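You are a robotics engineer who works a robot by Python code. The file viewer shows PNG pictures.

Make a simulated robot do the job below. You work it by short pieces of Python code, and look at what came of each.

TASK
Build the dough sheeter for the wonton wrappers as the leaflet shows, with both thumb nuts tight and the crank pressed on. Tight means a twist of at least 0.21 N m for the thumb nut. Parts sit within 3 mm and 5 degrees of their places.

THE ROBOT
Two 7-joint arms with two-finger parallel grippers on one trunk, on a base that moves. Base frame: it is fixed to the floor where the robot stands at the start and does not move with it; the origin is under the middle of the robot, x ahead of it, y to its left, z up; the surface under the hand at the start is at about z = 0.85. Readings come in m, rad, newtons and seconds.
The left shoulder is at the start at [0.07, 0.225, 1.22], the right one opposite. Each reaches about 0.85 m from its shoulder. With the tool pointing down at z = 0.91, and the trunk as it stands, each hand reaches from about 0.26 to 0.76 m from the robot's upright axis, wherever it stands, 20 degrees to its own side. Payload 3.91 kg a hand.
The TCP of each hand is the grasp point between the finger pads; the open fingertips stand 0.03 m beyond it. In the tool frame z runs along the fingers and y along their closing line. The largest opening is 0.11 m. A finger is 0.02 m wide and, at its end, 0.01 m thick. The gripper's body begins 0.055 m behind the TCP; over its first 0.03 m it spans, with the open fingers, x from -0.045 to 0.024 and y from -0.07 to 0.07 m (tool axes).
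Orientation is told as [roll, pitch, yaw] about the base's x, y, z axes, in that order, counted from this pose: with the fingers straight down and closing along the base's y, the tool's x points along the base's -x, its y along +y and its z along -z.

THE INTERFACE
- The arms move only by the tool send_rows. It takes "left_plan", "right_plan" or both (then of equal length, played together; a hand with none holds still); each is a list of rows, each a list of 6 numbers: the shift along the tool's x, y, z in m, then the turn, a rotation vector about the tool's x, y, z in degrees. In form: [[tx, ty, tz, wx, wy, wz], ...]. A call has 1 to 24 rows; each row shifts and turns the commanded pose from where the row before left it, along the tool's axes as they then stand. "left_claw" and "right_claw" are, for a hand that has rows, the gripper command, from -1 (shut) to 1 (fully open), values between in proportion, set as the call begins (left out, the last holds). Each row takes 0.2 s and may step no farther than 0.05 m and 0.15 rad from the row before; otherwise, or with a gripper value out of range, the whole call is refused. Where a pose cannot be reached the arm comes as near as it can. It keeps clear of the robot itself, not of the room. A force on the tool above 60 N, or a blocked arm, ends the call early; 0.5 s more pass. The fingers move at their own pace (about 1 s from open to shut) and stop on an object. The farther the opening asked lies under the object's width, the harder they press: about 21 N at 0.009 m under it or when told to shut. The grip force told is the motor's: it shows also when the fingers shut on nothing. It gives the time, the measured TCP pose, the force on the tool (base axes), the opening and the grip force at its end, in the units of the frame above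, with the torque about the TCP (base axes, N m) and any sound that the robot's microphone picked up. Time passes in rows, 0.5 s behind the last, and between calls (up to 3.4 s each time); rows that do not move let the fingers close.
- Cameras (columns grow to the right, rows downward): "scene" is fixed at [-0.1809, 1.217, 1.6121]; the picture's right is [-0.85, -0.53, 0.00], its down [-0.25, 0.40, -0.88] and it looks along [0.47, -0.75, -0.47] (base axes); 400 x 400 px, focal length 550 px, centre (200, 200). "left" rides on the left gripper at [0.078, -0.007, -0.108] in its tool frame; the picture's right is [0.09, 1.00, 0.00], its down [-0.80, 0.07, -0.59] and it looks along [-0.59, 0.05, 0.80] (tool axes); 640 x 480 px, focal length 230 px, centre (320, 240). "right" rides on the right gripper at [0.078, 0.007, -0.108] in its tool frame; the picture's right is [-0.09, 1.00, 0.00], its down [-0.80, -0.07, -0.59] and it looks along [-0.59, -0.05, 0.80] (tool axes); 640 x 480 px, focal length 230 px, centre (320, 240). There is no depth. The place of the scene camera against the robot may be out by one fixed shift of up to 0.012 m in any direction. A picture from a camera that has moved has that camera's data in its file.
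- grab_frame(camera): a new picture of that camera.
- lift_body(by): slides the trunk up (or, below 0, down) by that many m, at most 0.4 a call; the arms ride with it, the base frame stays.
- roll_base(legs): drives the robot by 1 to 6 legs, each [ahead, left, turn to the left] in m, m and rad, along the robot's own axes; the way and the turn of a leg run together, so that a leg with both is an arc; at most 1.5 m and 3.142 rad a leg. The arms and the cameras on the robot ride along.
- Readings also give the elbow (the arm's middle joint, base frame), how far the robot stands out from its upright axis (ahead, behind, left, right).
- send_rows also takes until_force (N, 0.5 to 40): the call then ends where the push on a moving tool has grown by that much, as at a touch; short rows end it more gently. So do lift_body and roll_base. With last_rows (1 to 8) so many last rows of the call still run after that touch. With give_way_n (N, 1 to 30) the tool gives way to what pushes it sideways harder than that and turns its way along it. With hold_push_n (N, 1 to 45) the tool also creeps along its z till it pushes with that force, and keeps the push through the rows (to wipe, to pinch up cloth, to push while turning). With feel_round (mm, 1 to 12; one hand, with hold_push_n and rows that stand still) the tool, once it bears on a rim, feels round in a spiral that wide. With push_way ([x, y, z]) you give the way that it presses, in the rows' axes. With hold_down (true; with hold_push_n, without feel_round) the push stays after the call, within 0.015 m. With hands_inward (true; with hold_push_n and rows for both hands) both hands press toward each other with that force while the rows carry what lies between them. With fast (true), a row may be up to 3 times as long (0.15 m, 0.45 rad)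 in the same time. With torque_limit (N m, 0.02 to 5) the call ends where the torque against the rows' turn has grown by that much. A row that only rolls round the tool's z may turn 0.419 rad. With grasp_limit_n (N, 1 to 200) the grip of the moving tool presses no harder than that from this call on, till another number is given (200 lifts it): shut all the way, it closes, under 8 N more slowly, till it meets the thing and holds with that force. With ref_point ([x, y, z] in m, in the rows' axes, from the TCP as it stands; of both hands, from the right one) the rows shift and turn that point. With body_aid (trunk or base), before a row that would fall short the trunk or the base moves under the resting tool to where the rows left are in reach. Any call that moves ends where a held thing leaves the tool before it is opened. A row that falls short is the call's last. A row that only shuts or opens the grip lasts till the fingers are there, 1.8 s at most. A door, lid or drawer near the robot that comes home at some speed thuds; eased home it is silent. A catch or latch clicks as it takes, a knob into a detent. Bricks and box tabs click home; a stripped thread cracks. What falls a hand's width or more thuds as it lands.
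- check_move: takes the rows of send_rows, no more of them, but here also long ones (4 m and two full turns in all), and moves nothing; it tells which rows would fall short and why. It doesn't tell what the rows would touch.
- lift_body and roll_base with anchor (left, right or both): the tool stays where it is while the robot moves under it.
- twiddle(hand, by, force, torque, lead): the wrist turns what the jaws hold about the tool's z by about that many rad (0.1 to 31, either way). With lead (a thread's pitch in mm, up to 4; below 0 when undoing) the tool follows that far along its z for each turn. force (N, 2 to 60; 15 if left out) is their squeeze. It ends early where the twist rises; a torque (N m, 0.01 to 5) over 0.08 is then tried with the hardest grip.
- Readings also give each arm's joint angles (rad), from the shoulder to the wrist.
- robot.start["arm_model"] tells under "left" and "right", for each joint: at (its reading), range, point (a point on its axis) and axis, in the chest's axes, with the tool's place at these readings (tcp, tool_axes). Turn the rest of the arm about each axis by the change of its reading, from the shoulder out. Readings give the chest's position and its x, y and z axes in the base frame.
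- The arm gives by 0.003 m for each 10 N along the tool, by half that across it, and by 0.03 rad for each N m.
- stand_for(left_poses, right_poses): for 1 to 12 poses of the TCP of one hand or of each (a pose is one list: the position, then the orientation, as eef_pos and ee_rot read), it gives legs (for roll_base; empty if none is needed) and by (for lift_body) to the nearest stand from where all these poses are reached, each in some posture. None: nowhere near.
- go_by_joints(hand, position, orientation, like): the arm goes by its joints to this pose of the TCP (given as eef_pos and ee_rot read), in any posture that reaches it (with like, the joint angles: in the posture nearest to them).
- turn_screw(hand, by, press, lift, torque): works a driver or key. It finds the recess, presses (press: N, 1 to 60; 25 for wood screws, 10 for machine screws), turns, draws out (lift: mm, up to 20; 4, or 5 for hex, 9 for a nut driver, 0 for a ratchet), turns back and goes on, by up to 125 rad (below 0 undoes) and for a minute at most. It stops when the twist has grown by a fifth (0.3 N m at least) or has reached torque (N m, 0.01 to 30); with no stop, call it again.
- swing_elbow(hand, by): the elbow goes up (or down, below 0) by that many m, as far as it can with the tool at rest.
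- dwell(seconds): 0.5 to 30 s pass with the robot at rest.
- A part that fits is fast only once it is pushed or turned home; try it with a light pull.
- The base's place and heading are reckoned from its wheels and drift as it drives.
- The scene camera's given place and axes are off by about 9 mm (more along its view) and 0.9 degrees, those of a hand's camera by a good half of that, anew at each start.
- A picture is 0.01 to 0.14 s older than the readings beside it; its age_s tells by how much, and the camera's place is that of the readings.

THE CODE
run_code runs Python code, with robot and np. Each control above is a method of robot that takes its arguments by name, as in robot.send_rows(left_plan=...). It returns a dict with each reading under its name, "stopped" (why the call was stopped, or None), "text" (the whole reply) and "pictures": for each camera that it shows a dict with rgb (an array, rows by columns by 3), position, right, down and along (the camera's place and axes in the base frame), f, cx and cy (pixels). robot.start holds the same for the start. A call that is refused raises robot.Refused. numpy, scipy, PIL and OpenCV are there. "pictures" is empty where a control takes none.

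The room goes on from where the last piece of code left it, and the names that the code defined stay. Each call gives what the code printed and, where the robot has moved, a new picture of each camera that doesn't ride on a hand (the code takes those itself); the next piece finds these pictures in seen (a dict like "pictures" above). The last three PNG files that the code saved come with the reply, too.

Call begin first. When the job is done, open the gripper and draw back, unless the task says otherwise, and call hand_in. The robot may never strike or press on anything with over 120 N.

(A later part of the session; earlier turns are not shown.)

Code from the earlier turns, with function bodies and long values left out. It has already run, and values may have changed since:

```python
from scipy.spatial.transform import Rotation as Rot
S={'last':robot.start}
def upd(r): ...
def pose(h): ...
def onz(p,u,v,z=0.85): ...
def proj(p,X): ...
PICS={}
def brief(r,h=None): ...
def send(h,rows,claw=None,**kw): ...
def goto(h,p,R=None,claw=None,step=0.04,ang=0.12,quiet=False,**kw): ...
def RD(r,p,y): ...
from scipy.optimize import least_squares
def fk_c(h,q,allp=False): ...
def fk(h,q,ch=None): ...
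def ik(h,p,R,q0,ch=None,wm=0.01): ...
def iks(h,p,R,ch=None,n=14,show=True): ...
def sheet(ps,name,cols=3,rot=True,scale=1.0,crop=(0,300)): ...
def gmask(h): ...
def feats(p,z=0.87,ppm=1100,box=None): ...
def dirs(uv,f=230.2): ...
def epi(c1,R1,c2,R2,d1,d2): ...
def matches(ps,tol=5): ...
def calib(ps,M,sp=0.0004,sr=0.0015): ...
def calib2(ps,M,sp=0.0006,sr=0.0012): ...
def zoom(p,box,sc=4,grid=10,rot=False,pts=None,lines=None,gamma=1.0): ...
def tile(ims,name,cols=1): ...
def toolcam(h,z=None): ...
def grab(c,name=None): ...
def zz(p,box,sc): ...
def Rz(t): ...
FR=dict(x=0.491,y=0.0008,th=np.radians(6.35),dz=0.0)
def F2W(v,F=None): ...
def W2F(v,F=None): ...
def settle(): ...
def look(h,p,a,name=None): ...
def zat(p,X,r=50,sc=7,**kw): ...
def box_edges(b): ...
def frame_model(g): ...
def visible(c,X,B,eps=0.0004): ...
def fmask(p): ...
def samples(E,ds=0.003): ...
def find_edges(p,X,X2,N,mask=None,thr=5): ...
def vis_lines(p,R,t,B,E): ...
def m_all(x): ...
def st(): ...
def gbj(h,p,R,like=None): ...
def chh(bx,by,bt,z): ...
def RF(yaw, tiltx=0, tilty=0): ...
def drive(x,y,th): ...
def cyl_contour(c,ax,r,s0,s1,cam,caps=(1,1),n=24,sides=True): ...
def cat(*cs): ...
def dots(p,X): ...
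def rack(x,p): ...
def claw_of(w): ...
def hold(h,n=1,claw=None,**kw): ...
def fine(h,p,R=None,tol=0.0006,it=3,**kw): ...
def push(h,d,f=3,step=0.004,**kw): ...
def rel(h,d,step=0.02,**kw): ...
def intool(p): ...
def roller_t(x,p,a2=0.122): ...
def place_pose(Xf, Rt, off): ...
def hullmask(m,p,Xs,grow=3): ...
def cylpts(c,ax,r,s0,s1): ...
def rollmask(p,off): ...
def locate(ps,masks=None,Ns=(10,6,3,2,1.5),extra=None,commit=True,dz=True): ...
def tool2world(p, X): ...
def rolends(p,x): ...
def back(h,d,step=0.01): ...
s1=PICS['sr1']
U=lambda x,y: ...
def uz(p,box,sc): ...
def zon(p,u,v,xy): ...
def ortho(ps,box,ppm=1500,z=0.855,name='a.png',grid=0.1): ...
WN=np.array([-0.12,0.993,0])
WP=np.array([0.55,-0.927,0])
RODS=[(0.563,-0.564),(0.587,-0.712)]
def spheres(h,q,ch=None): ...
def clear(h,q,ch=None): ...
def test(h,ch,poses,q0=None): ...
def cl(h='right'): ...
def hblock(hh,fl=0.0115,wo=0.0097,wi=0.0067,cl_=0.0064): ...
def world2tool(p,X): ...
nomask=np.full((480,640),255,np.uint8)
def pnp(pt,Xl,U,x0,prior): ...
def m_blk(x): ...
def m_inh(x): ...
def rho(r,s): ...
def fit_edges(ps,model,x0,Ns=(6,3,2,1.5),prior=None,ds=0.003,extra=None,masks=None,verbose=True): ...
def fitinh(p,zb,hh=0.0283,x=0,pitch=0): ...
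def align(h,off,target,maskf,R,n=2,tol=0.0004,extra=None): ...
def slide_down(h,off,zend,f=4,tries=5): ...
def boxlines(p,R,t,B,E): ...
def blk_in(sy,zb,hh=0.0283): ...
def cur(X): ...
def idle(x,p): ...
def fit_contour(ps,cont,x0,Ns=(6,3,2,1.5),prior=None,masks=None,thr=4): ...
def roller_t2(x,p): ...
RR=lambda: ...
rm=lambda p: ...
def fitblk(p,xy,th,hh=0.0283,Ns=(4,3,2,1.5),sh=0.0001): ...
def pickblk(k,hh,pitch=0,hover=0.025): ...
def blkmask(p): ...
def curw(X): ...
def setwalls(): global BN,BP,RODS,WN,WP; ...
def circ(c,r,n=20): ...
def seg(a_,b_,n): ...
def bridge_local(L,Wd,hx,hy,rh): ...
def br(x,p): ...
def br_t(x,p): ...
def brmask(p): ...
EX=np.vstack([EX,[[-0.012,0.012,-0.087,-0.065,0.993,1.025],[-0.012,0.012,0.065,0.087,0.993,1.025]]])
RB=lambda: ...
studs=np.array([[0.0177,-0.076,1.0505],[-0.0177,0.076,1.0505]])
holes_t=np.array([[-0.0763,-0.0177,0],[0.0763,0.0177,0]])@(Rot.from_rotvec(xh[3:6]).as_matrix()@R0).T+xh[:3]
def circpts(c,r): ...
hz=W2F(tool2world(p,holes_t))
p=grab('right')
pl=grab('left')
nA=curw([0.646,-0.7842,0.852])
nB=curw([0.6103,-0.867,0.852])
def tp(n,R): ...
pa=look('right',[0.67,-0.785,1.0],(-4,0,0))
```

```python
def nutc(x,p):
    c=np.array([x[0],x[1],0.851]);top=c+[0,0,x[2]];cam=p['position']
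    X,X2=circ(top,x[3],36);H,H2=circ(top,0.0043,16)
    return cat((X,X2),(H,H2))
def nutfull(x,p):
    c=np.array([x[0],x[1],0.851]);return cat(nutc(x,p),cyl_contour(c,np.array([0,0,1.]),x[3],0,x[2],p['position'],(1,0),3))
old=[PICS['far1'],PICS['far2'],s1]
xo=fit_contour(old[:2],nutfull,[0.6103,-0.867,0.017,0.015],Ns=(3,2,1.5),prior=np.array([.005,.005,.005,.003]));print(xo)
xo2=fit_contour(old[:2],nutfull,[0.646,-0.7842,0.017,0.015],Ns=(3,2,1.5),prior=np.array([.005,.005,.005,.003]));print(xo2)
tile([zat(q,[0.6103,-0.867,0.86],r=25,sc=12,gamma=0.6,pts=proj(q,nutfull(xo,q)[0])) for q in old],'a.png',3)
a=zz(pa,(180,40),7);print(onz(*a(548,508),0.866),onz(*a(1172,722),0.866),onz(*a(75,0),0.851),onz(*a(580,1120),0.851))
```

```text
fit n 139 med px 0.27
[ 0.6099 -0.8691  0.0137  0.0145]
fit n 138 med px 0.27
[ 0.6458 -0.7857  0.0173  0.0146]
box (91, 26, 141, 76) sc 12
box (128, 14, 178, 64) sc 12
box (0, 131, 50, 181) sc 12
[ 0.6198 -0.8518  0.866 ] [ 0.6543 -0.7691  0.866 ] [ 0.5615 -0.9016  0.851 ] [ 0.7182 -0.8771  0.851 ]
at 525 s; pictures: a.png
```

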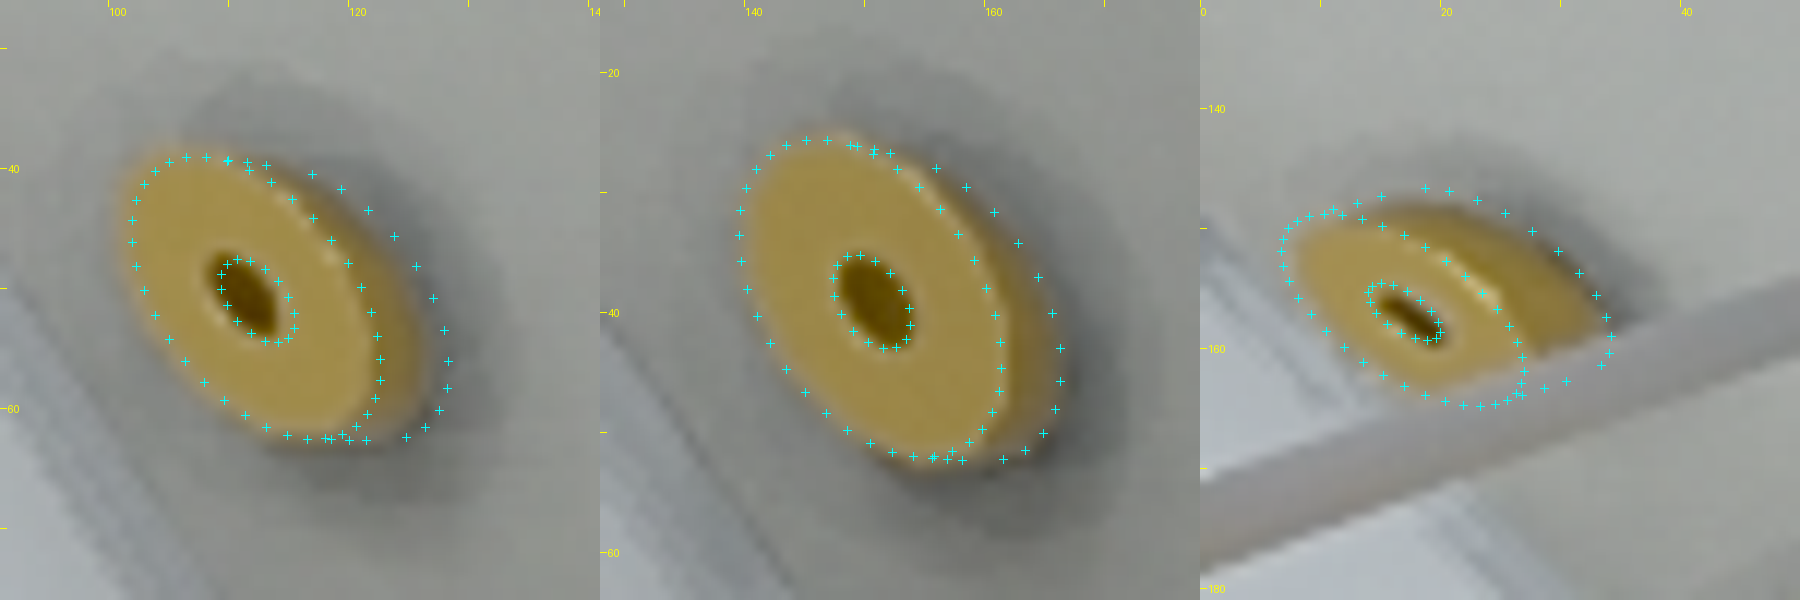

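```python
cA=np.array([0.6543,-0.7691]);cB=np.array([0.6198,-0.8518])
fine('right',[cA[0]+0.003,cA[1]-0.004,0.955],RD(0,0,0),step=0.012);cl()
r=push('right',np.r_[cA,0.912]-pose('right')[0],f=3);cl()
upd(robot.dwell(seconds=0.5));pb=grab('right')
xa=fit_contour([pa,pb],nutc,np.r_[cA,0.016,0.0146],Ns=(5,3,2,1.5),prior=np.array([.005,.005,.005,.003]));print(xa)
xb_=fit_contour([pa,pb],nutc,np.r_[cB,0.016,0.0146],Ns=(5,3,2,1.5),prior=np.array([.005,.005,.005,.003]));print(xb_)
zoom(pb,(140,90,400,250),5,gamma=0.7,pts=np.vstack([proj(pb,nutc(xa,pb)[0]),proj(pb,nutc(xb_,pb)[0])])).save('a.png')
```

```text
right pos [ 0.6558 -0.7742  0.9565] rpy [ 0.  -0.4  0. ] F [-0.9, -0.8, 0.0] T [0.02, 0.0, 0.01] w 0.0494 gf 0.0
   el [0.4255, -0.7697, 1.3991] q [1.497, 1.258, -2.187, 1.4, -0.878, 0.082, 1.745] side 0.059(36) back 0.338(40) rod 0.035(47)
right pos [ 0.655  -0.7688  0.9106] rpy [ 0.1 -0.1 -0.1] F [-0.4, 0.3, -0.3] T [0.0, 0.02, -0.01] w 0.0494 gf 0.1
   el [0.4469, -0.7584, 1.3776] q [1.356, 1.166, -2.182, 1.302, -0.759, 0.11, 1.777] side 0.063(37) back 0.339(40) rod 0.032(47)
fit n 104 med px 0.18
[ 0.6537 -0.7691  0.0185  0.0147]
fit n 104 med px 0.19
[ 0.6199 -0.8507  0.0181  0.0147]
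at 531 s; pictures: scene, a.png
```

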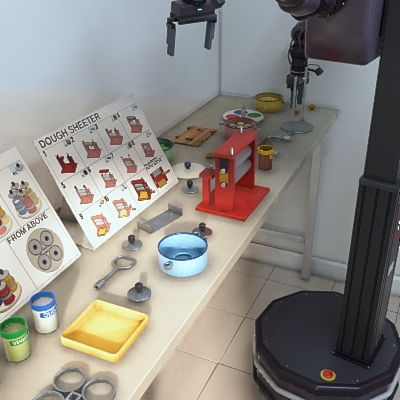

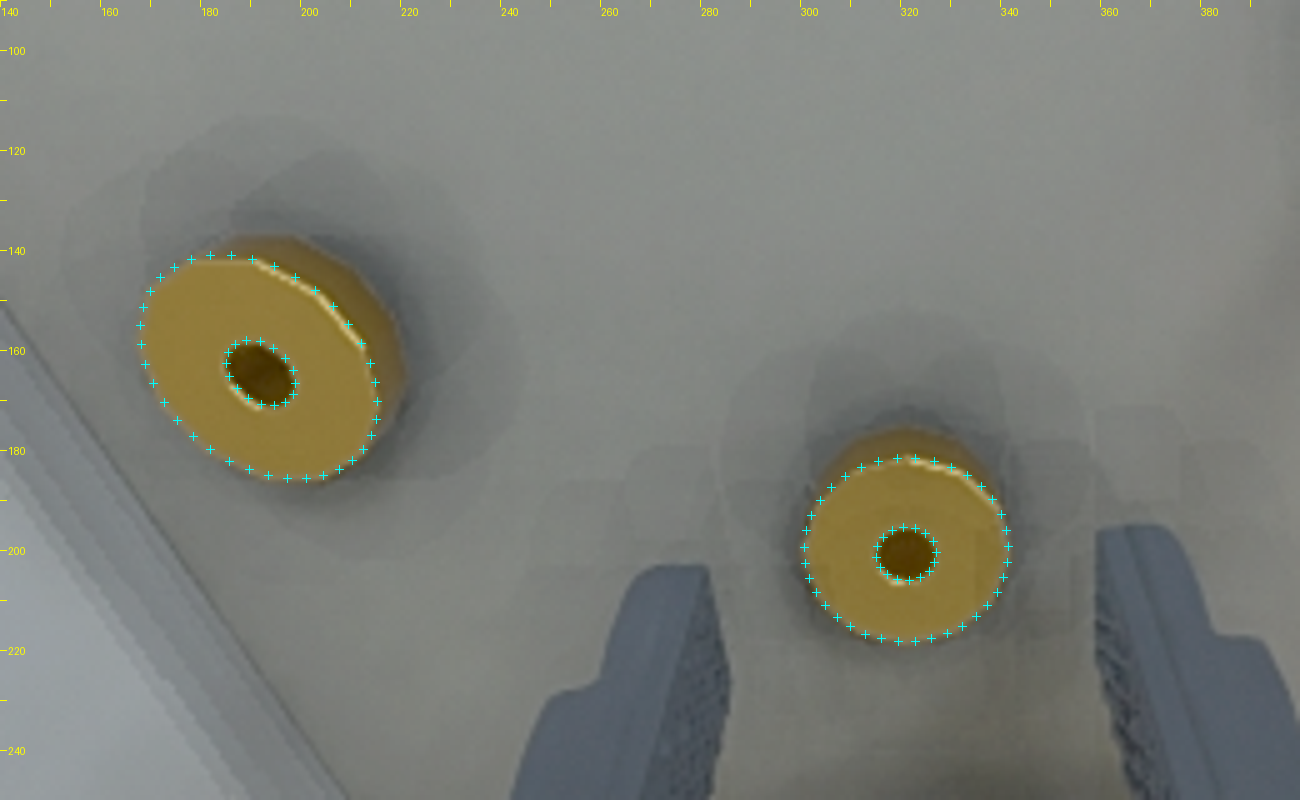

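```python
def picknut(x,yaw=0):
    hold('right',3,claw_of(0.042))
    r=push('right',np.r_[x[:2],0.8845]-pose('right')[0],f=3,step=0.003);assert not r['stopped']
    upd(robot.dwell(seconds=0.5));p=grab('right')
    x=fit_contour([p],nutc,np.r_[x[:2],0.018,0.0147],Ns=(4,2,1.5),prior=np.array([.005,.005,.0003,.0003]))
    t=world2tool(p,[x[0],x[1],0.851+x[2]]);print('nut top in tool',t);assert np.abs(t[:2]).max()<0.005
    send('right',[[float(t[0]),float(t[1]),0,0,0,0]])
    r=hold('right',6,-1);brief(r,'right')
    rel('right',[0,0,0.025],step=0.008)
    upd(robot.dwell(seconds=0.5));p=grab('right');pt=intool(p)
    xn=fit_contour([pt],nut_t,[0,0,t[2],0,0],Ns=(4,2,1.5),prior=np.array([.003,.001,.0005,.02,.02]),masks=[nomask]);print(xn[:3],np.degrees(xn[3:]))
    zoom(p,(270,170,370,260),9,gamma=0.7,pts=proj(pt,nut_t(xn,pt)[0])).save('a.png');return xn
def nut_t(x,p):
    X,X2=cat(circ(np.zeros(3),0.0147,36),circ(np.zeros(3),0.0043,24));R=Rot.from_rotvec([x[3],x[4],0]).as_matrix();return X@R.T+x[:3],X2@R.T+x[:3]
xn=picknut(xa);cl()
```

```text
right pos [ 0.654  -0.7704  0.8848] rpy [ 0.2  0.1 -0.1] F [-0.1, 0.0, 0.3] T [-0.03, -0.03, 0.0] w 0.0417 gf 0.1
fit n 52 med px 0.22
nut top in tool [0.0006 0.0007 0.016 ]
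right pos [ 0.654  -0.7688  0.8852] rpy [-0.3 -0.1 -0.1] F [0.2, 0.6, 0.3] T [0.01, 0.04, 0.01] w 0.0291 gf 21.4
right pos [ 0.6529 -0.7691  0.9103] rpy [-0.3 -0.1 -0.1] F [-0.3, -0.4, -1.0] T [-0.01, -0.02, -0.02] w 0.0291 gf 21.1
fit n 60 med px 0.22
[0.0002 0.     0.0162] [0.1501 0.1573]
   el [0.4425, -0.7614, 1.3766] q [1.339, 1.175, -2.157, 1.311, -0.764, 0.091, 1.772] side 0.064(36) back 0.340(40) rod 0.030(47)
at 539 s; pictures: scene, a.png
```

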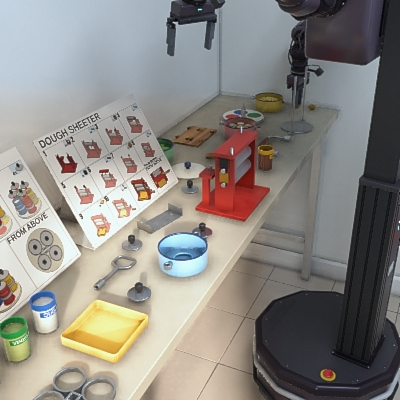

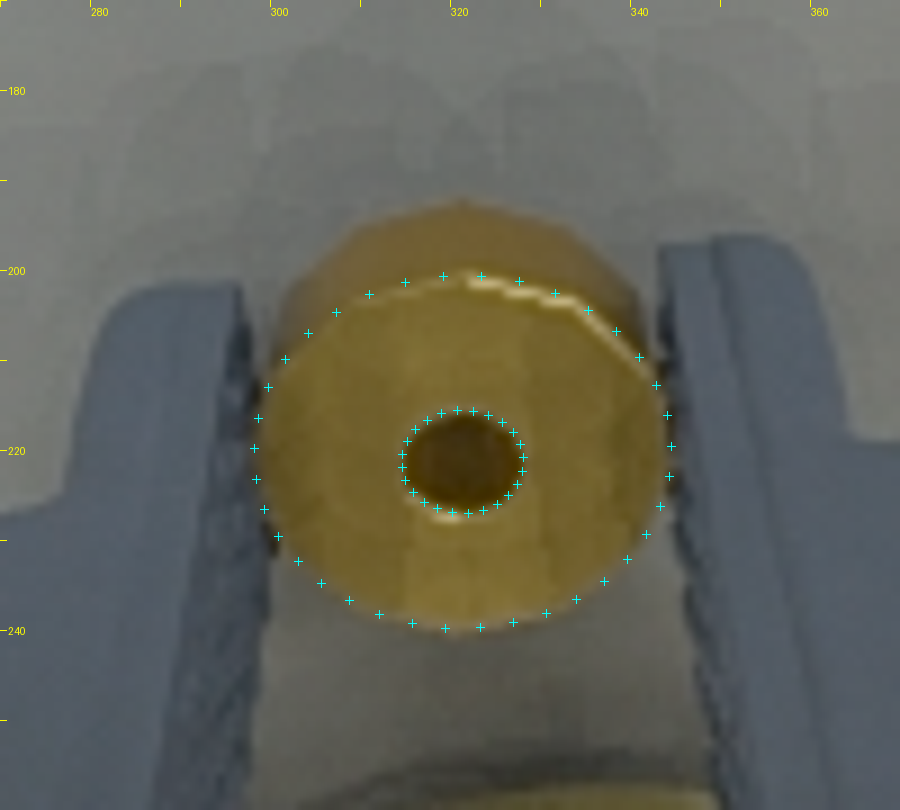

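```python
goto('right',[0.665,-0.775,1.04],RD(-2,0,0),step=0.02);cl()
goto('right',[0.68,-0.75,1.16],RD(-3,0,0),step=0.025);cl()
goto('right',[0.75,-0.52,1.24],RD(0,0,20),step=0.03);cl()
drive(0.02,0.08,0)
upd(robot.lift_body(by=-0.06));st()
offN=np.array([xn[0],xn[1],xn[2]+0.018])
EX=np.vstack([EX,[[-0.028,0.028,-0.090,0.090,1.0262,1.035]]])
def nutmask(p): return hullmask(fmask(p),toolcam(p['hand']),cylpts(np.array([0,0,0.016]),np.array([0,0,1.]),0.016,0,0.019))
studs=np.array([[0.0177,-0.0763,1.0505],[-0.0177,0.0763,1.0505]])
goto('right',place_pose(studs[1]+[0.01,-0.02,0.06],RF(60),offN),RF(60),step=0.03)
upd(robot.dwell(seconds=0.5));p=grab('right');M=locate([p],[nutmask(p)],extra=EX)
zoom(p,(160,0,520,280),4,gamma=0.8,lines=vis_lines(p,M[0],M[1],np.vstack([M[2],EX]),M[3]),grid=20,pts=proj(p,np.vstack([circpts(F2W(s_),0.0033) for s_ in studs]))).save('a.png')
```

```text
right pos [ 0.6647 -0.7752  1.0395] rpy [-1.5  0.   0.1] F [0.8, -0.4, -0.6] T [0.02, 0.02, 0.02] w 0.0291 gf 21.2
   el [0.3965, -0.7787, 1.4177] q [1.627, 1.365, -2.03, 1.51, -1.169, 0.007, 1.712] side 0.059(36) back 0.331(40) rod 0.051(46)
right pos [ 0.6808 -0.7499  1.1611] rpy [-3.4 -0.1  0.2] F [-0.1, 0.5, -1.0] T [0.01, -0.01, 0.0] w 0.0291 gf 21.2
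   el [0.3956, -0.7778, 1.4577] q [2.11, 1.349, -2.199, 1.641, -1.475, 0.049, 1.822] side 0.085(36) back 0.312(41) rod 0.153(46)
right pos [ 0.7504 -0.5203  1.2411] rpy [ 0.3 -0.1 20. ] F [-0.7, 0.1, -0.5] T [0.0, -0.01, 0.0] w 0.0291 gf 20.9
   el [0.508, -0.6876, 1.5491] q [2.199, 0.773, -2.173, 1.735, -1.358, 0.407, 2.087] side 0.170(8) back 0.209(36) rod 0.274(46)
base [0.0243, 0.0735, -0.002] None
left [0.401  0.3592 1.2312] [  0.4 -10.  -19.9] q [2.761, 1.223, -2.363, 2.325, -1.461, 0.379, 2.231] el [0.1523, 0.5798, 1.464]
right [ 0.5239 -0.1747  1.1814] [ 0.3 -0.2 20.3] q [2.199, 0.771, -2.173, 1.735, -1.358, 0.407, 2.089] el [0.2848, -0.3459, 1.4858]
base [0.0243, 0.0735, -0.002] chest [0.0293, 0.0787, 1.3643] out [0.551, 0.265, 0.578, 0.502]
right pos [0.4707 0.0642 1.1453] rpy [ 0.1  0.1 66.8] F [-1.0, -0.1, -0.6] T [0.01, 0.0, -0.01] w 0.0291 gf 21.4
fit n 398 med px 0.15
frame [0.4865 0.0102] th 7.62 dz 0.0003 change mm [2.  0.8 0.3] deg 0.37
at 553 s; pictures: scene, a.png
```

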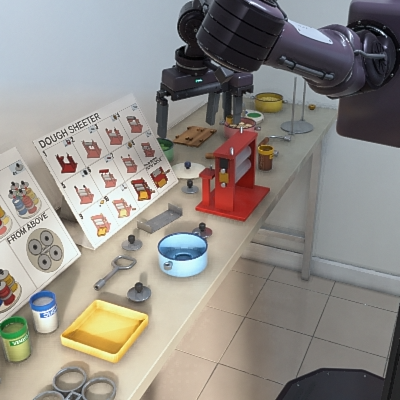

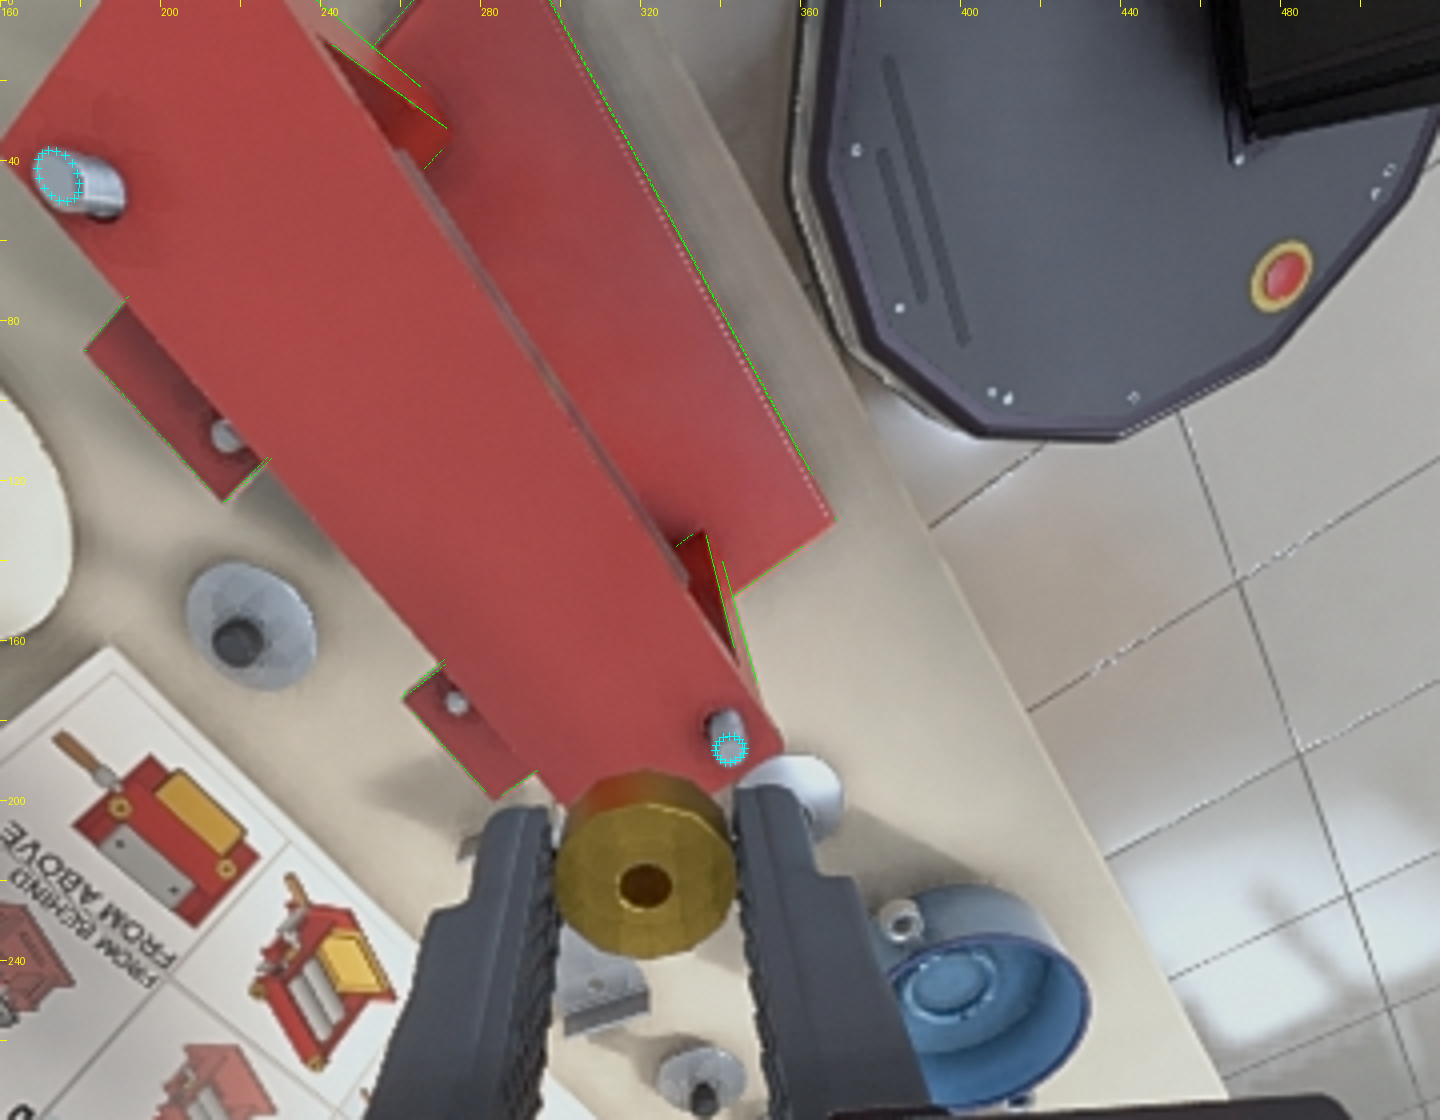

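```python
def studfit(p,s):
    c0=F2W(s);f=lambda x,p:circ(np.r_[x[:2],c0[2]],x[2],24)
    x=fit_contour([p],f,np.r_[c0[:2],0.0036],Ns=(2.5,1.5,1.5),prior=np.array([.002,.002,.0005]),masks=[nutmask(p)]);print('  stud by tip',W2F(np.r_[x[:2],c0[2]]),x[2]);return np.r_[x[:2],c0[2]]
goto('right',place_pose(studs[1]+[0,0,0.04],RF(160),offN),RF(160),ang=0.14)
RN=lambda:RF(255)
goto('right',place_pose(studs[1]+[0,0,0.03],RN(),offN),RN(),ang=0.14);print(S['last']['right_joint angles'])
p,M=align('right',offN,studs[1]+[0,0,0.03],nutmask,RN,n=1)
sw=studfit(p,studs[1])
zoom(p,(270,140,370,250),8,gamma=0.7,pts=proj(p,circpts(F2W(studs[1]),0.0033))).save('a.png')
```

```text
right pos [0.4588 0.0826 1.1232] rpy [  0.2   0.1 168. ] F [-0.1, -0.8, -1.1] T [-0.01, -0.01, 0.0] w 0.0291 gf 21.0
right pos [0.459  0.0839 1.1158] rpy [  0.1  -0.2 -97.3] F [-0.3, 0.5, -1.8] T [0.01, 0.01, -0.03] w 0.0291 gf 20.7
[2.278, 0.005, -2.306, 1.822, -0.714, 0.522, -1.237]
fit n 413 med px 0.24
frame [0.4867 0.0111] th 7.51 dz 0.0005 change mm [0.2 0.9 0.1] deg -0.11
  part at [-0.0183  0.076   1.0813] err mm [ 0.6  0.3 -0.8] rot err [ 0.11 -0.07  0.02]
fit n 425 med px 0.23
frame [0.4866 0.0105] th 7.54 dz 0.0001 change mm [-0.  -0.6 -0.3] deg 0.03
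  part at [-0.0179  0.0765  1.0803] err mm [ 0.2 -0.2  0.2] rot err [ 0.11 -0.07  0.05]
numpy/_core/fromnumeric.py:3860: RuntimeWarning: Mean of empty slice.
  return _methods._mean(a, axis=axis, dtype=dtype,
numpy/_core/_methods.py:144: RuntimeWarning: invalid value encountered in scalar divide
  ret = ret.dtype.type(ret / rcount)
fit n 0 med px nan
  stud by tip [-0.0177  0.0763  1.0505] 0.0036
at 561 s; pictures: scene, a.png
```

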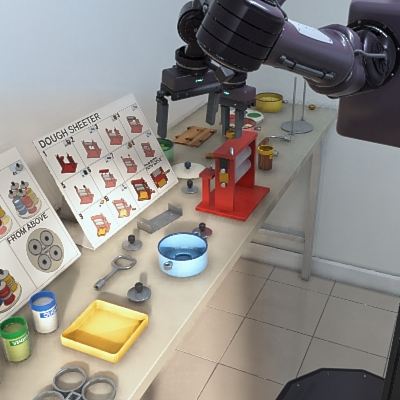

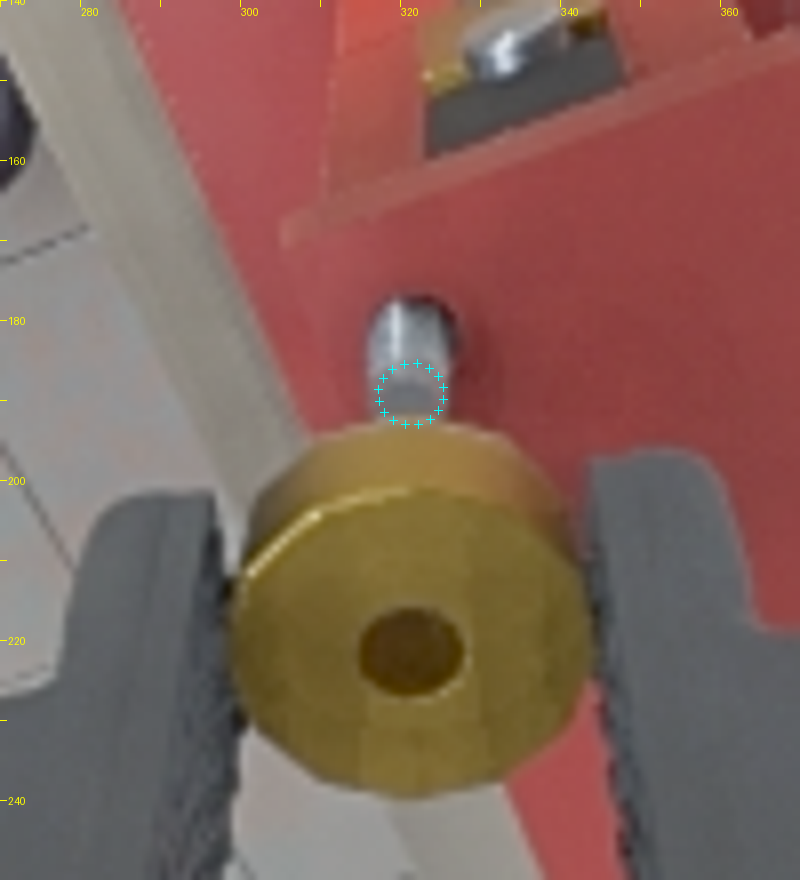

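```python
r=push('right',[0,0,-0.026],f=3)
p,M=align('right',offN,studs[1]+[0,0,0.004],nutmask,RN,n=2)
r=push('right',[0,0,-0.016],f=3,step=0.001)
upd(robot.dwell(seconds=0.5));brief(S['last'],'right');p=grab('right');M=locate([p],[nutmask(p)],extra=EX,Ns=(3,2,1.5))
print('nut bottom',W2F(tool2world(p,offN)))
zoom(p,(270,160,370,260),8,gamma=0.7).save('a.png')
```

```text
right pos [0.4587 0.0839 1.0877] rpy [ -0.1  -0.1 -97.5] F [0.4, 0.5, -0.3] T [0.01, 0.03, 0.03] w 0.0291 gf 21.1
fit n 403 med px 0.24
frame [0.4852 0.0101] th 7.36 dz 0.0003 change mm [-1.5 -0.4  0.1] deg -0.18
  part at [-0.0178  0.0764  1.0544] err mm [ 0.1 -0.1  0.1] rot err [ 0.11 -0.07 -0.12]
right pos [0.4573 0.0835 1.0762] rpy [ -0.1  -0.1 -97.5] F [-1.2, 0.5, 0.3] T [0.0, 0.03, 0.0] w 0.0291 gf 21.0
STOPPED: stopped in row 15 (right hand): the force on the tool changed by as much as was asked; the commanded pose now lies on the row's line, as far along as the tool got
right pos [0.4573 0.0835 1.0762] rpy [ -0.1  -0.1 -97.5] F [-1.3, -0.8, 0.7] T [0.0, 0.03, 0.01] w 0.0291 gf 21.0
fit n 400 med px 0.24
frame [0.4856 0.0106] th 7.39 dz -0.0001 change mm [ 0.4  0.5 -0.4] deg 0.03
nut bottom [-0.018   0.0764  1.0419]
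at 567 s; pictures: scene, a.png
```

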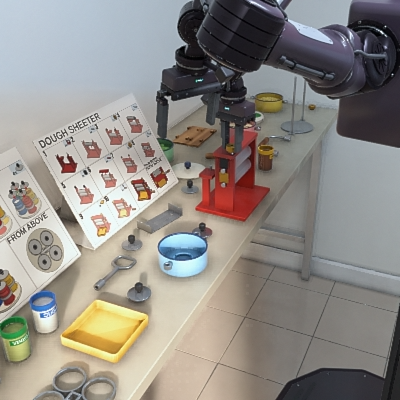

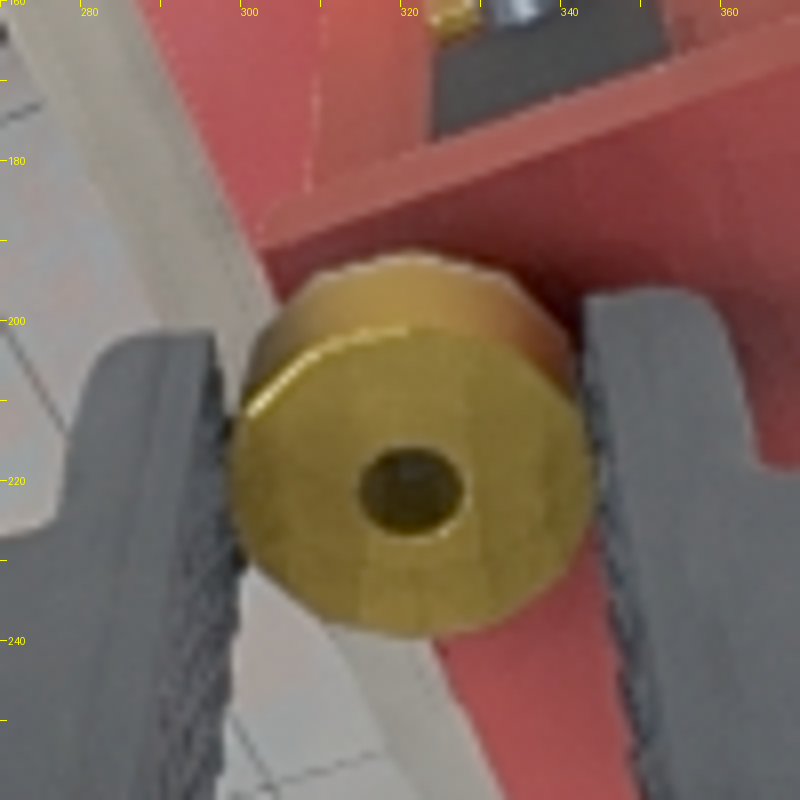

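```python
r=send('right',[[0,0,0,0,0,0]]*3,hold_push_n=3);brief(r,'right');z0=pose('right')[0][2]
for k in range(2):
    r=send('right',[[0,0,0,0,0,15]]*8,hold_push_n=3,torque_limit=0.15);brief(r,'right');print(r['right_joint angles'][-1],pose('right')[0][2]-z0)
    if r['stopped']: break
print(r['text'])
```

```text
right pos [0.4573 0.0835 1.0762] rpy [ -0.1  -0.1 -97.5] F [-0.4, 1.2, 1.5] T [0.0, 0.01, 0.0] w 0.0291 gf 21.0
right pos [0.4573 0.0833 1.0757] rpy [ -0.1  -0.1 142.5] F [-1.2, 1.9, 1.3] T [0.04, -0.06, 0.0] w 0.0291 gf 20.8
0.623 -0.0004999999999999449
right pos [0.4579 0.0838 1.0746] rpy [ 0.2  0.  22.1] F [1.4, 1.5, 1.7] T [0.0, -0.08, 0.0] w 0.0291 gf 20.6
2.616 -0.0016000000000000458
time: 571.9
left_eef_pos: [0.4022, 0.36, 1.2302]
left_ee_rot: [0.005, -0.173, -0.345]
left_force: [-0.2, -0.1, -0.2]
left_wrist_torque: [-0.01, 0.01, -0.02]
left_grip_width: 0.1097
left_grip_force: 0.0
left_joint angles: [2.759, 1.218, -2.361, 2.325, -1.457, 0.38, 2.236]
left_elbow: [0.1533, 0.5786, 1.4667]
right_eef_pos: [0.4579, 0.0838, 1.0746]
right_ee_rot: [0.003, 0.0, 0.386]
right_force: [1.4, 1.5, 1.7]
right_wrist_torque: [0.0, -0.08, 0.0]
right_grip_width: 0.0291
right_grip_force: 20.6
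right_joint angles: [1.618, 0.227, -1.695, 1.665, -1.45, 0.031, 2.616]
right_elbow: [0.3911, -0.1988, 1.3745]
right joints allow a turn about the tool's z of: [0.349, -6.109]
trunk travel left (down, up): [-0.858, 0.082]
robot x, y, heading: [0.0243, 0.0735, -0.002]
stands out: [0.48, 0.265, 0.58, 0.33]
chest position: [0.0313, 0.0806, 1.3623]
chest axes: [[1.0, -0.0033, -0.0037], [0.0033, 1.0, -0.0018], [0.0037, 0.0018, 1.0]]
at 572 s; pictures: scene
```

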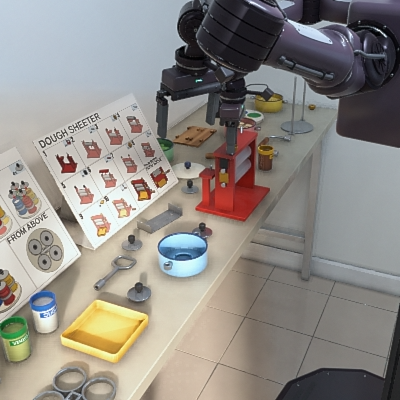

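```python
p=grab('right');M=locate([p],[nutmask(p)],extra=EX,Ns=(3,2,1.5));print('nut bottom',W2F(tool2world(p,offN)))
r=push('right',[0,0,0.003],f=4,step=0.0005)
upd(robot.dwell(seconds=0.5));brief(S['last'],'right')
p=grab('right');M=locate([p],[nutmask(p)],extra=EX,Ns=(3,2,1.5));print('nut bottom',W2F(tool2world(p,offN)))
```

```text
fit n 410 med px 0.16
frame [0.4868 0.0111] th 7.58 dz -0.0006 change mm [ 1.2  0.5 -0.5] deg 0.19
nut bottom [-0.0184  0.0761  1.0418]
right pos [0.4579 0.0839 1.0746] rpy [ 0.2  0.  22.1] F [1.2, -0.1, -0.4] T [-0.01, -0.06, 0.02] w 0.0291 gf 21.0
STOPPED: stopped in row 5 (right hand): the force on the tool changed by as much as was asked; the commanded pose now lies on the row's line, as far along as the tool got
right pos [0.4579 0.0839 1.0746] rpy [ 0.2  0.  22.1] F [1.6, 0.1, -1.3] T [0.0, -0.1, -0.04] w 0.0291 gf 21.0
fit n 409 med px 0.15
frame [0.4869 0.0111] th 7.58 dz -0.0008 change mm [ 0.1 -0.1 -0.2] deg -0.00
nut bottom [-0.0184  0.0761  1.042 ]
at 574 s; pictures: scene
```

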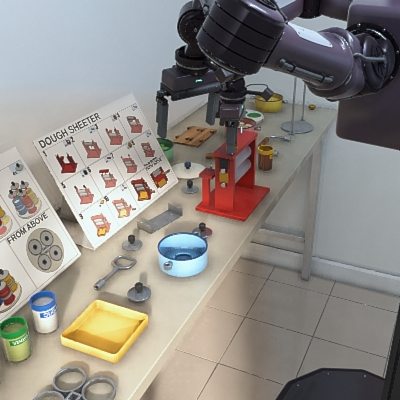

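```python
r=upd(robot.twiddle(hand='right',by=12.6,force=12,torque=0.06,lead=1.25));brief(r,'right');print(r['stopped']);print([l for l in r['text'].split('\n') if not l.startswith(('left_','right_','chest','trunk','robot','stands'))])
upd(robot.dwell(seconds=0.5));p=grab('right');pt=intool(p)
def nut_on(p,s,z0):
    M=locate([p],[nutmask(p)],extra=EX,Ns=(3,2,1.5));c=F2W(s)
    f=lambda x,p:cat(circ(np.r_[c[:2],x[0]],0.0147,36),circ(np.r_[c[:2],x[0]],0.0043,24))
    x=fit_contour([p],f,[z0+FR['dz']],Ns=(4,2,1.5),prior=np.array([.005]),masks=[nomask]);print('nut top',x[0]-FR['dz'],'in tool',world2tool(p,np.r_[c[:2],x[0]]))
    zoom(p,(270,160,370,260),8,gamma=0.7,pts=proj(p,f(x,p)[0][::2])).save('a.png')
nut_on(p,studs[1],1.057)
```

```text
right pos [0.457  0.0833 1.0724] rpy [  -0.5   -0.3 -159.2] F [-1.3, -0.2, 0.1] T [-0.01, -0.01, 0.03] w 0.0451 gf 0.0
None
['time: 632.0', 'fingers rolled: 12.601', 'strokes: 6']
fit n 503 med px 0.13
frame [0.4853 0.0111] th 7.42 dz 0.0000 change mm [-1.6  0.   0.8] deg -0.16
fit n 60 med px 0.59
nut top 1.056860433099435 in tool [ 0.0013 -0.0004  0.0163]
at 633 s; pictures: scene, a.png
```

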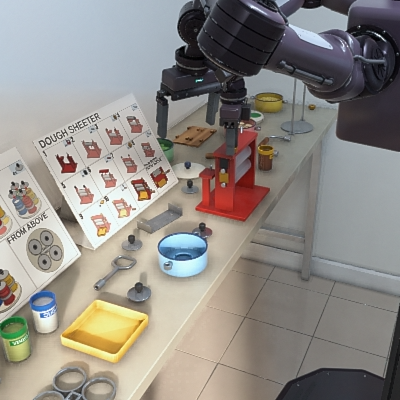

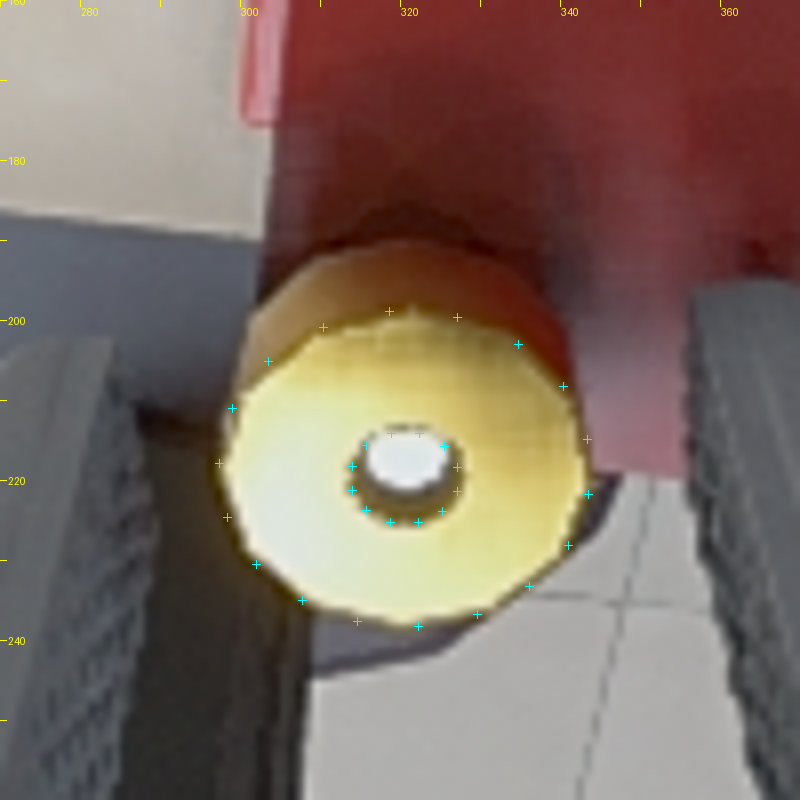

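```python
def tw(**kw):
    r=upd(robot.twiddle(hand='right',**kw));brief(r,'right');print([l for l in r['text'].split('\n') if not l.startswith(('left_','right_','chest','trunk','robot','stands'))],r['right_joint angles']);return r
r=tw(by=28,force=15,torque=0.3,lead=1.25)
upd(robot.dwell(seconds=0.5));p=grab('right');nut_on(p,studs[1],1.053)
```

```text
right pos [0.4567 0.0843 1.0733] rpy [  0.1  -0.8 117.3] F [0.2, 0.3, -0.6] T [0.0, -0.01, 0.02] w 0.0458 gf 0.1
STOPPED: it turns too hard, or the strokes slip, at about 0.24 N m
['time: 684.0', 'fingers rolled: 10.559', 'strokes: 6', 'stopped: it turns too hard, or the strokes slip, at about 0.24 N m'] [1.628, 0.236, -1.689, 1.672, -1.447, 0.049, 0.958]
fit n 139 med px 0.10
frame [0.486  0.0102] th 7.82 dz 0.0017 change mm [ 0.7 -0.9  1.7] deg 0.41
fit n 59 med px 0.30
nut top 1.0543073395615197 in tool [ 0.001  -0.0001  0.0169]
at 685 s; pictures: scene, a.png
```

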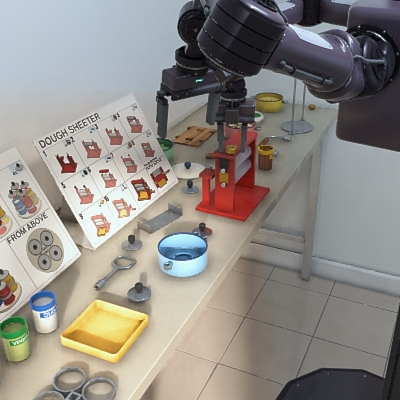

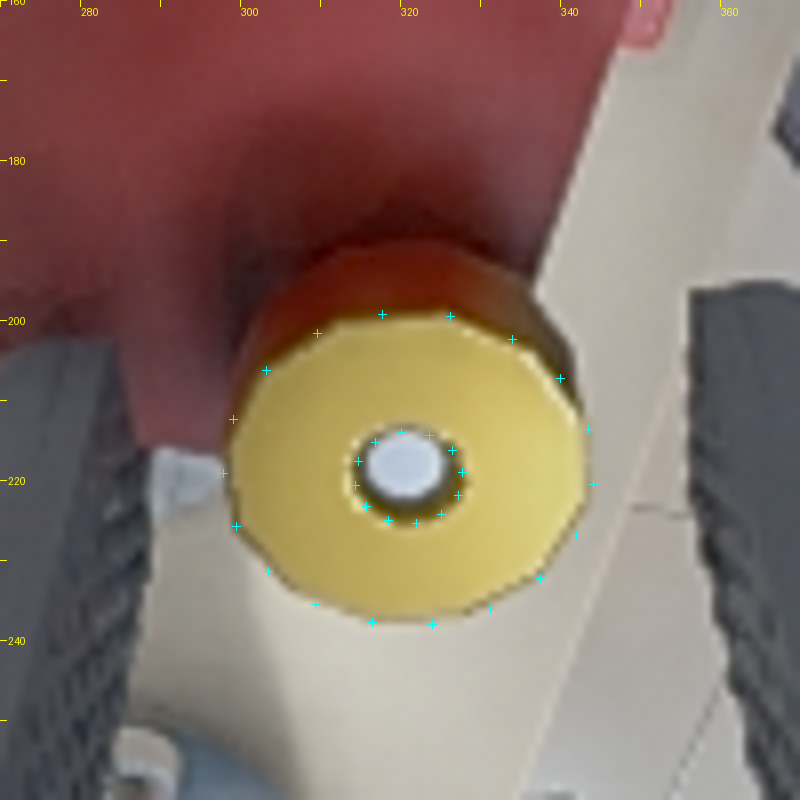

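```python
def tighten(goal=0.30,maxsteps=14,stepdeg=2.0):
    T0=np.mean([hold('right',3)['right_wrist_torque'][2] for k in range(2)])
    r=hold('right',6,-1);brief(r,'right');print('T0',T0)
    for k in range(maxsteps):
        r=send('right',[[0,0,0,0,0,stepdeg]]+[[0,0,0,0,0,0]]*4);T=r['right_wrist_torque'][2]-T0
        print(k,'T %.3f'%T,'yaw %.1f'%np.degrees(r['right_ee_rot'][2]),'w',r['right_grip_width'],'gf',r['right_grip_force'],r['right_force'],r['stopped'] or '')
        if T>goal: break
    return r
fine('right',place_pose(studs[1]*[1,1,0]+[0,0,1.035],RF(110),offN),RF(110))
r=tighten(0.28,10,1.5)
p=grab('right');zoom(p,(270,160,370,260),8,gamma=0.7).save('a.png')
```

```text
right pos [0.4587 0.0849 1.0709] rpy [ -0.1   0.3 117.9] F [0.6, -1.1, -0.7] T [0.05, 0.02, 0.02] w 0.0458 gf 0.1
right pos [0.4591 0.0825 1.0717] rpy [ -0.3  -0.1 117.7] F [1.0, -0.9, 3.0] T [0.1, -0.21, -0.03] w 0.0285 gf 21.2
T0 -0.015
0 T 0.145 yaw 116.4 w 0.0285 gf 21.1 [1.5, -0.3, 1.6] 
1 T 0.145 yaw 115.2 w 0.0285 gf 20.0 [2.5, 0.2, 2.4] 
2 T 0.155 yaw 113.6 w 0.0285 gf 20.9 [1.7, -0.1, 3.0] 
3 T 0.115 yaw 112.4 w 0.0285 gf 20.6 [1.7, 0.6, 2.4] 
4 T 0.145 yaw 110.7 w 0.0285 gf 21.1 [1.7, -0.6, 2.0] 
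5 T 0.195 yaw 109.1 w 0.0285 gf 21.2 [2.5, -0.6, 0.1] 
6 T 0.165 yaw 107.7 w 0.0285 gf 21.3 [1.5, 0.6, 0.2] 
7 T 0.175 yaw 106.2 w 0.0285 gf 21.0 [1.0, -0.3, -0.1] 
8 T 0.195 yaw 104.6 w 0.0285 gf 21.6 [1.9, 0.0, -0.5] 
9 T 0.165 yaw 103.4 w 0.0285 gf 21.1 [-1.5, -1.4, 0.8]
at 701 s; pictures: scene, a.png
```

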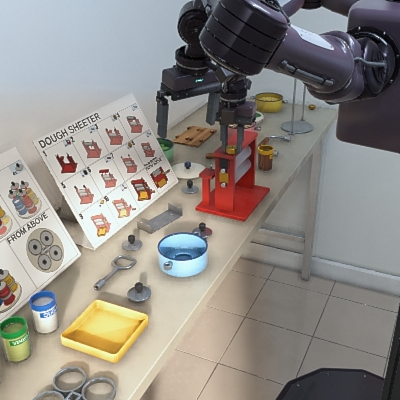

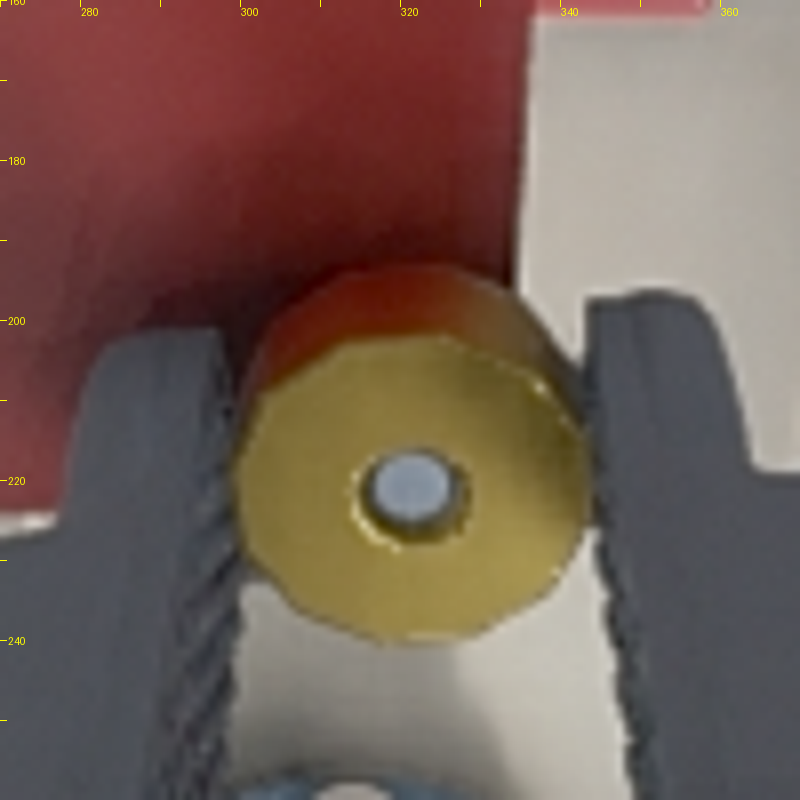

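```python
def Tz(n=4): return float(np.mean([hold('right',1)['right_wrist_torque'][2] for k in range(n)]))
def turn_until(goal,stepdeg,maxsteps):
    for k in range(maxsteps):
        r=send('right',[[0,0,0,0,0,stepdeg/2]]*2+[[0,0,0,0,0,0]]);T=(r['right_wrist_torque'][2]+3*Tz(3))/4
        print(k,'T %.3f'%T,'yaw %.1f'%np.degrees(r['right_ee_rot'][2]),'w',r['right_grip_width'],r['right_force'],r['stopped'] or '',[l for l in r['text'].split('\n') if 'sound' in l or 'crack' in l])
        if T>goal or r['stopped']: break
turn_until(0.29,5,14)
p=grab('right');zoom(p,(270,160,370,260),8,gamma=0.7).save('a.png')
```

```text
0 T 0.210 yaw 98.5 w 0.0285 [-1.2, -3.1, 1.9]  []
1 T 0.200 yaw 93.6 w 0.0285 [-0.6, -2.6, 0.7]  []
2 T 0.225 yaw 88.5 w 0.0285 [-0.7, -1.9, 1.8]  []
3 T 0.225 yaw 83.7 w 0.0285 [-0.9, -1.8, 2.4]  []
4 T 0.212 yaw 78.6 w 0.0285 [-1.3, -1.6, 0.0]  []
5 T 0.270 yaw 73.5 w 0.0286 [-0.6, -2.6, 0.0]  []
6 T 0.165 yaw 68.2 w 0.0289 [-0.3, 0.9, 1.3]  []
7 T 0.148 yaw 63.0 w 0.0291 [-0.2, -1.6, 3.1]  []
8 T 0.138 yaw 58.1 w 0.0295 [-0.9, -0.1, 2.0]  []
9 T 0.110 yaw 53.3 w 0.0292 [-3.3, 1.0, 1.4]  []
10 T 0.073 yaw 47.9 w 0.0289 [-3.0, 0.6, -0.1]  []
11 T 0.225 yaw 43.4 w 0.0285 [-2.6, 0.9, 0.6]  []
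12 T 0.232 yaw 38.8 w 0.0287 [-3.7, -0.3, 0.2]  []
13 T 0.190 yaw 33.5 w 0.0294 [-1.2, 1.1, 0.6]  []
at 725 s; pictures: scene, a.png
```

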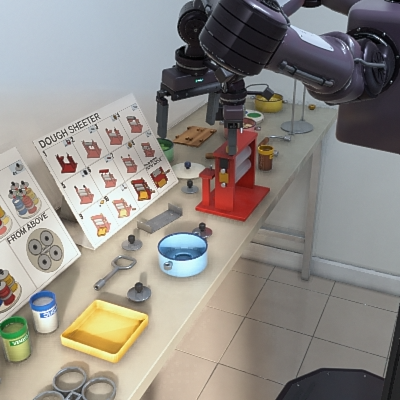

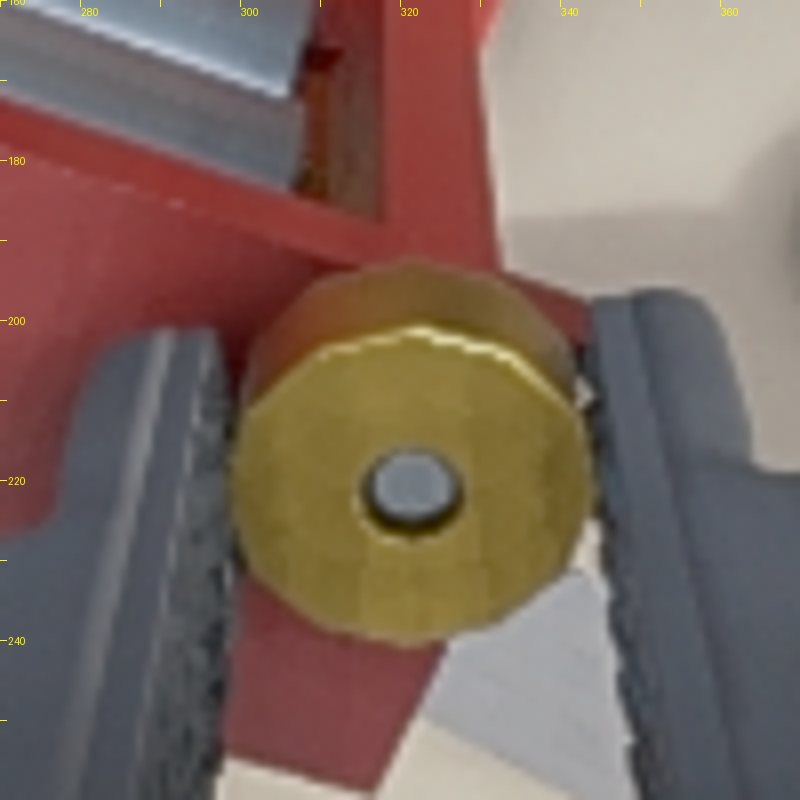

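```python
def poly(c,r,ph,n=12,m=5):
    V=[c+r*np.array([np.cos(ph+2*np.pi*k/n),np.sin(ph+2*np.pi*k/n),0]) for k in range(n+1)]
    t=np.linspace(0.12,0.88,m)[:,None];return cat(*[(V[k]+(V[k+1]-V[k])*t,V[k]+(V[k+1]-V[k])*(t+.01)) for k in range(n)])
def nutphase(p,s,show=None):
    c=F2W(s*[1,1,0]+[0,0,1.053]);g=lambda x,p:circ(np.r_[x[:2],c[2]],x[2],48)
    x=fit_contour([p],g,np.r_[c[:2],0.0147],Ns=(4,2.5,2),prior=np.array([.003,.003,.001]),masks=[nomask])
    cc=np.r_[x[:2],c[2]];X,X2=circ(cc,x[2],180);ok,u,n,w=find_edges(p,X,X2,1.6,nomask,thr=3)
    P=np.array([onz(p,*q,c[2]) for q in u[ok]])-cc;an=np.arctan2(P[:,1],P[:,0]);rr=np.hypot(P[:,0],P[:,1])
    Am=np.c_[np.cos(12*an),np.sin(12*an),np.ones(len(an)),np.cos(an),np.sin(an),np.cos(2*an),np.sin(2*an)]
    k=least_squares(lambda k:(Am@k-rr)*1e3,np.r_[0,0,x[2],0,0,0,0],loss='cauchy',f_scale=0.15,x_scale=1e-3).x
    ph=np.degrees(np.arctan2(k[1],k[0]))/12%30;print('corner angle %.1f amp %.2f mm'%(ph,np.hypot(k[0],k[1])*1e3),'centre in tool',world2tool(p,cc))
    if show: zoom(p,(280,175,365,255),9,gamma=0.7,pts=[proj(p,cc+0.0152*np.array([np.cos(a_),np.sin(a_),0])) for a_ in np.radians(ph+30*np.arange(12))]).save(show)
    return ph,cc
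hold('right',4,claw_of(0.042))
goto('right',pose('right')[0],RD(0,0,65))
upd(robot.dwell(seconds=0.5));p=grab('right');ph,cc=nutphase(p,studs[1],'a.png')
```

```text
right pos [0.458  0.0829 1.0714] rpy [ 0.2  0.2 64.8] F [-0.2, 0.1, -0.2] T [0.03, 0.04, 0.0] w 0.0424 gf 0.1
fit n 48 med px 0.20
corner angle 26.9 amp 0.18 mm centre in tool [0.0003 0.0001 0.0162]
at 728 s; pictures: scene, a.png
```

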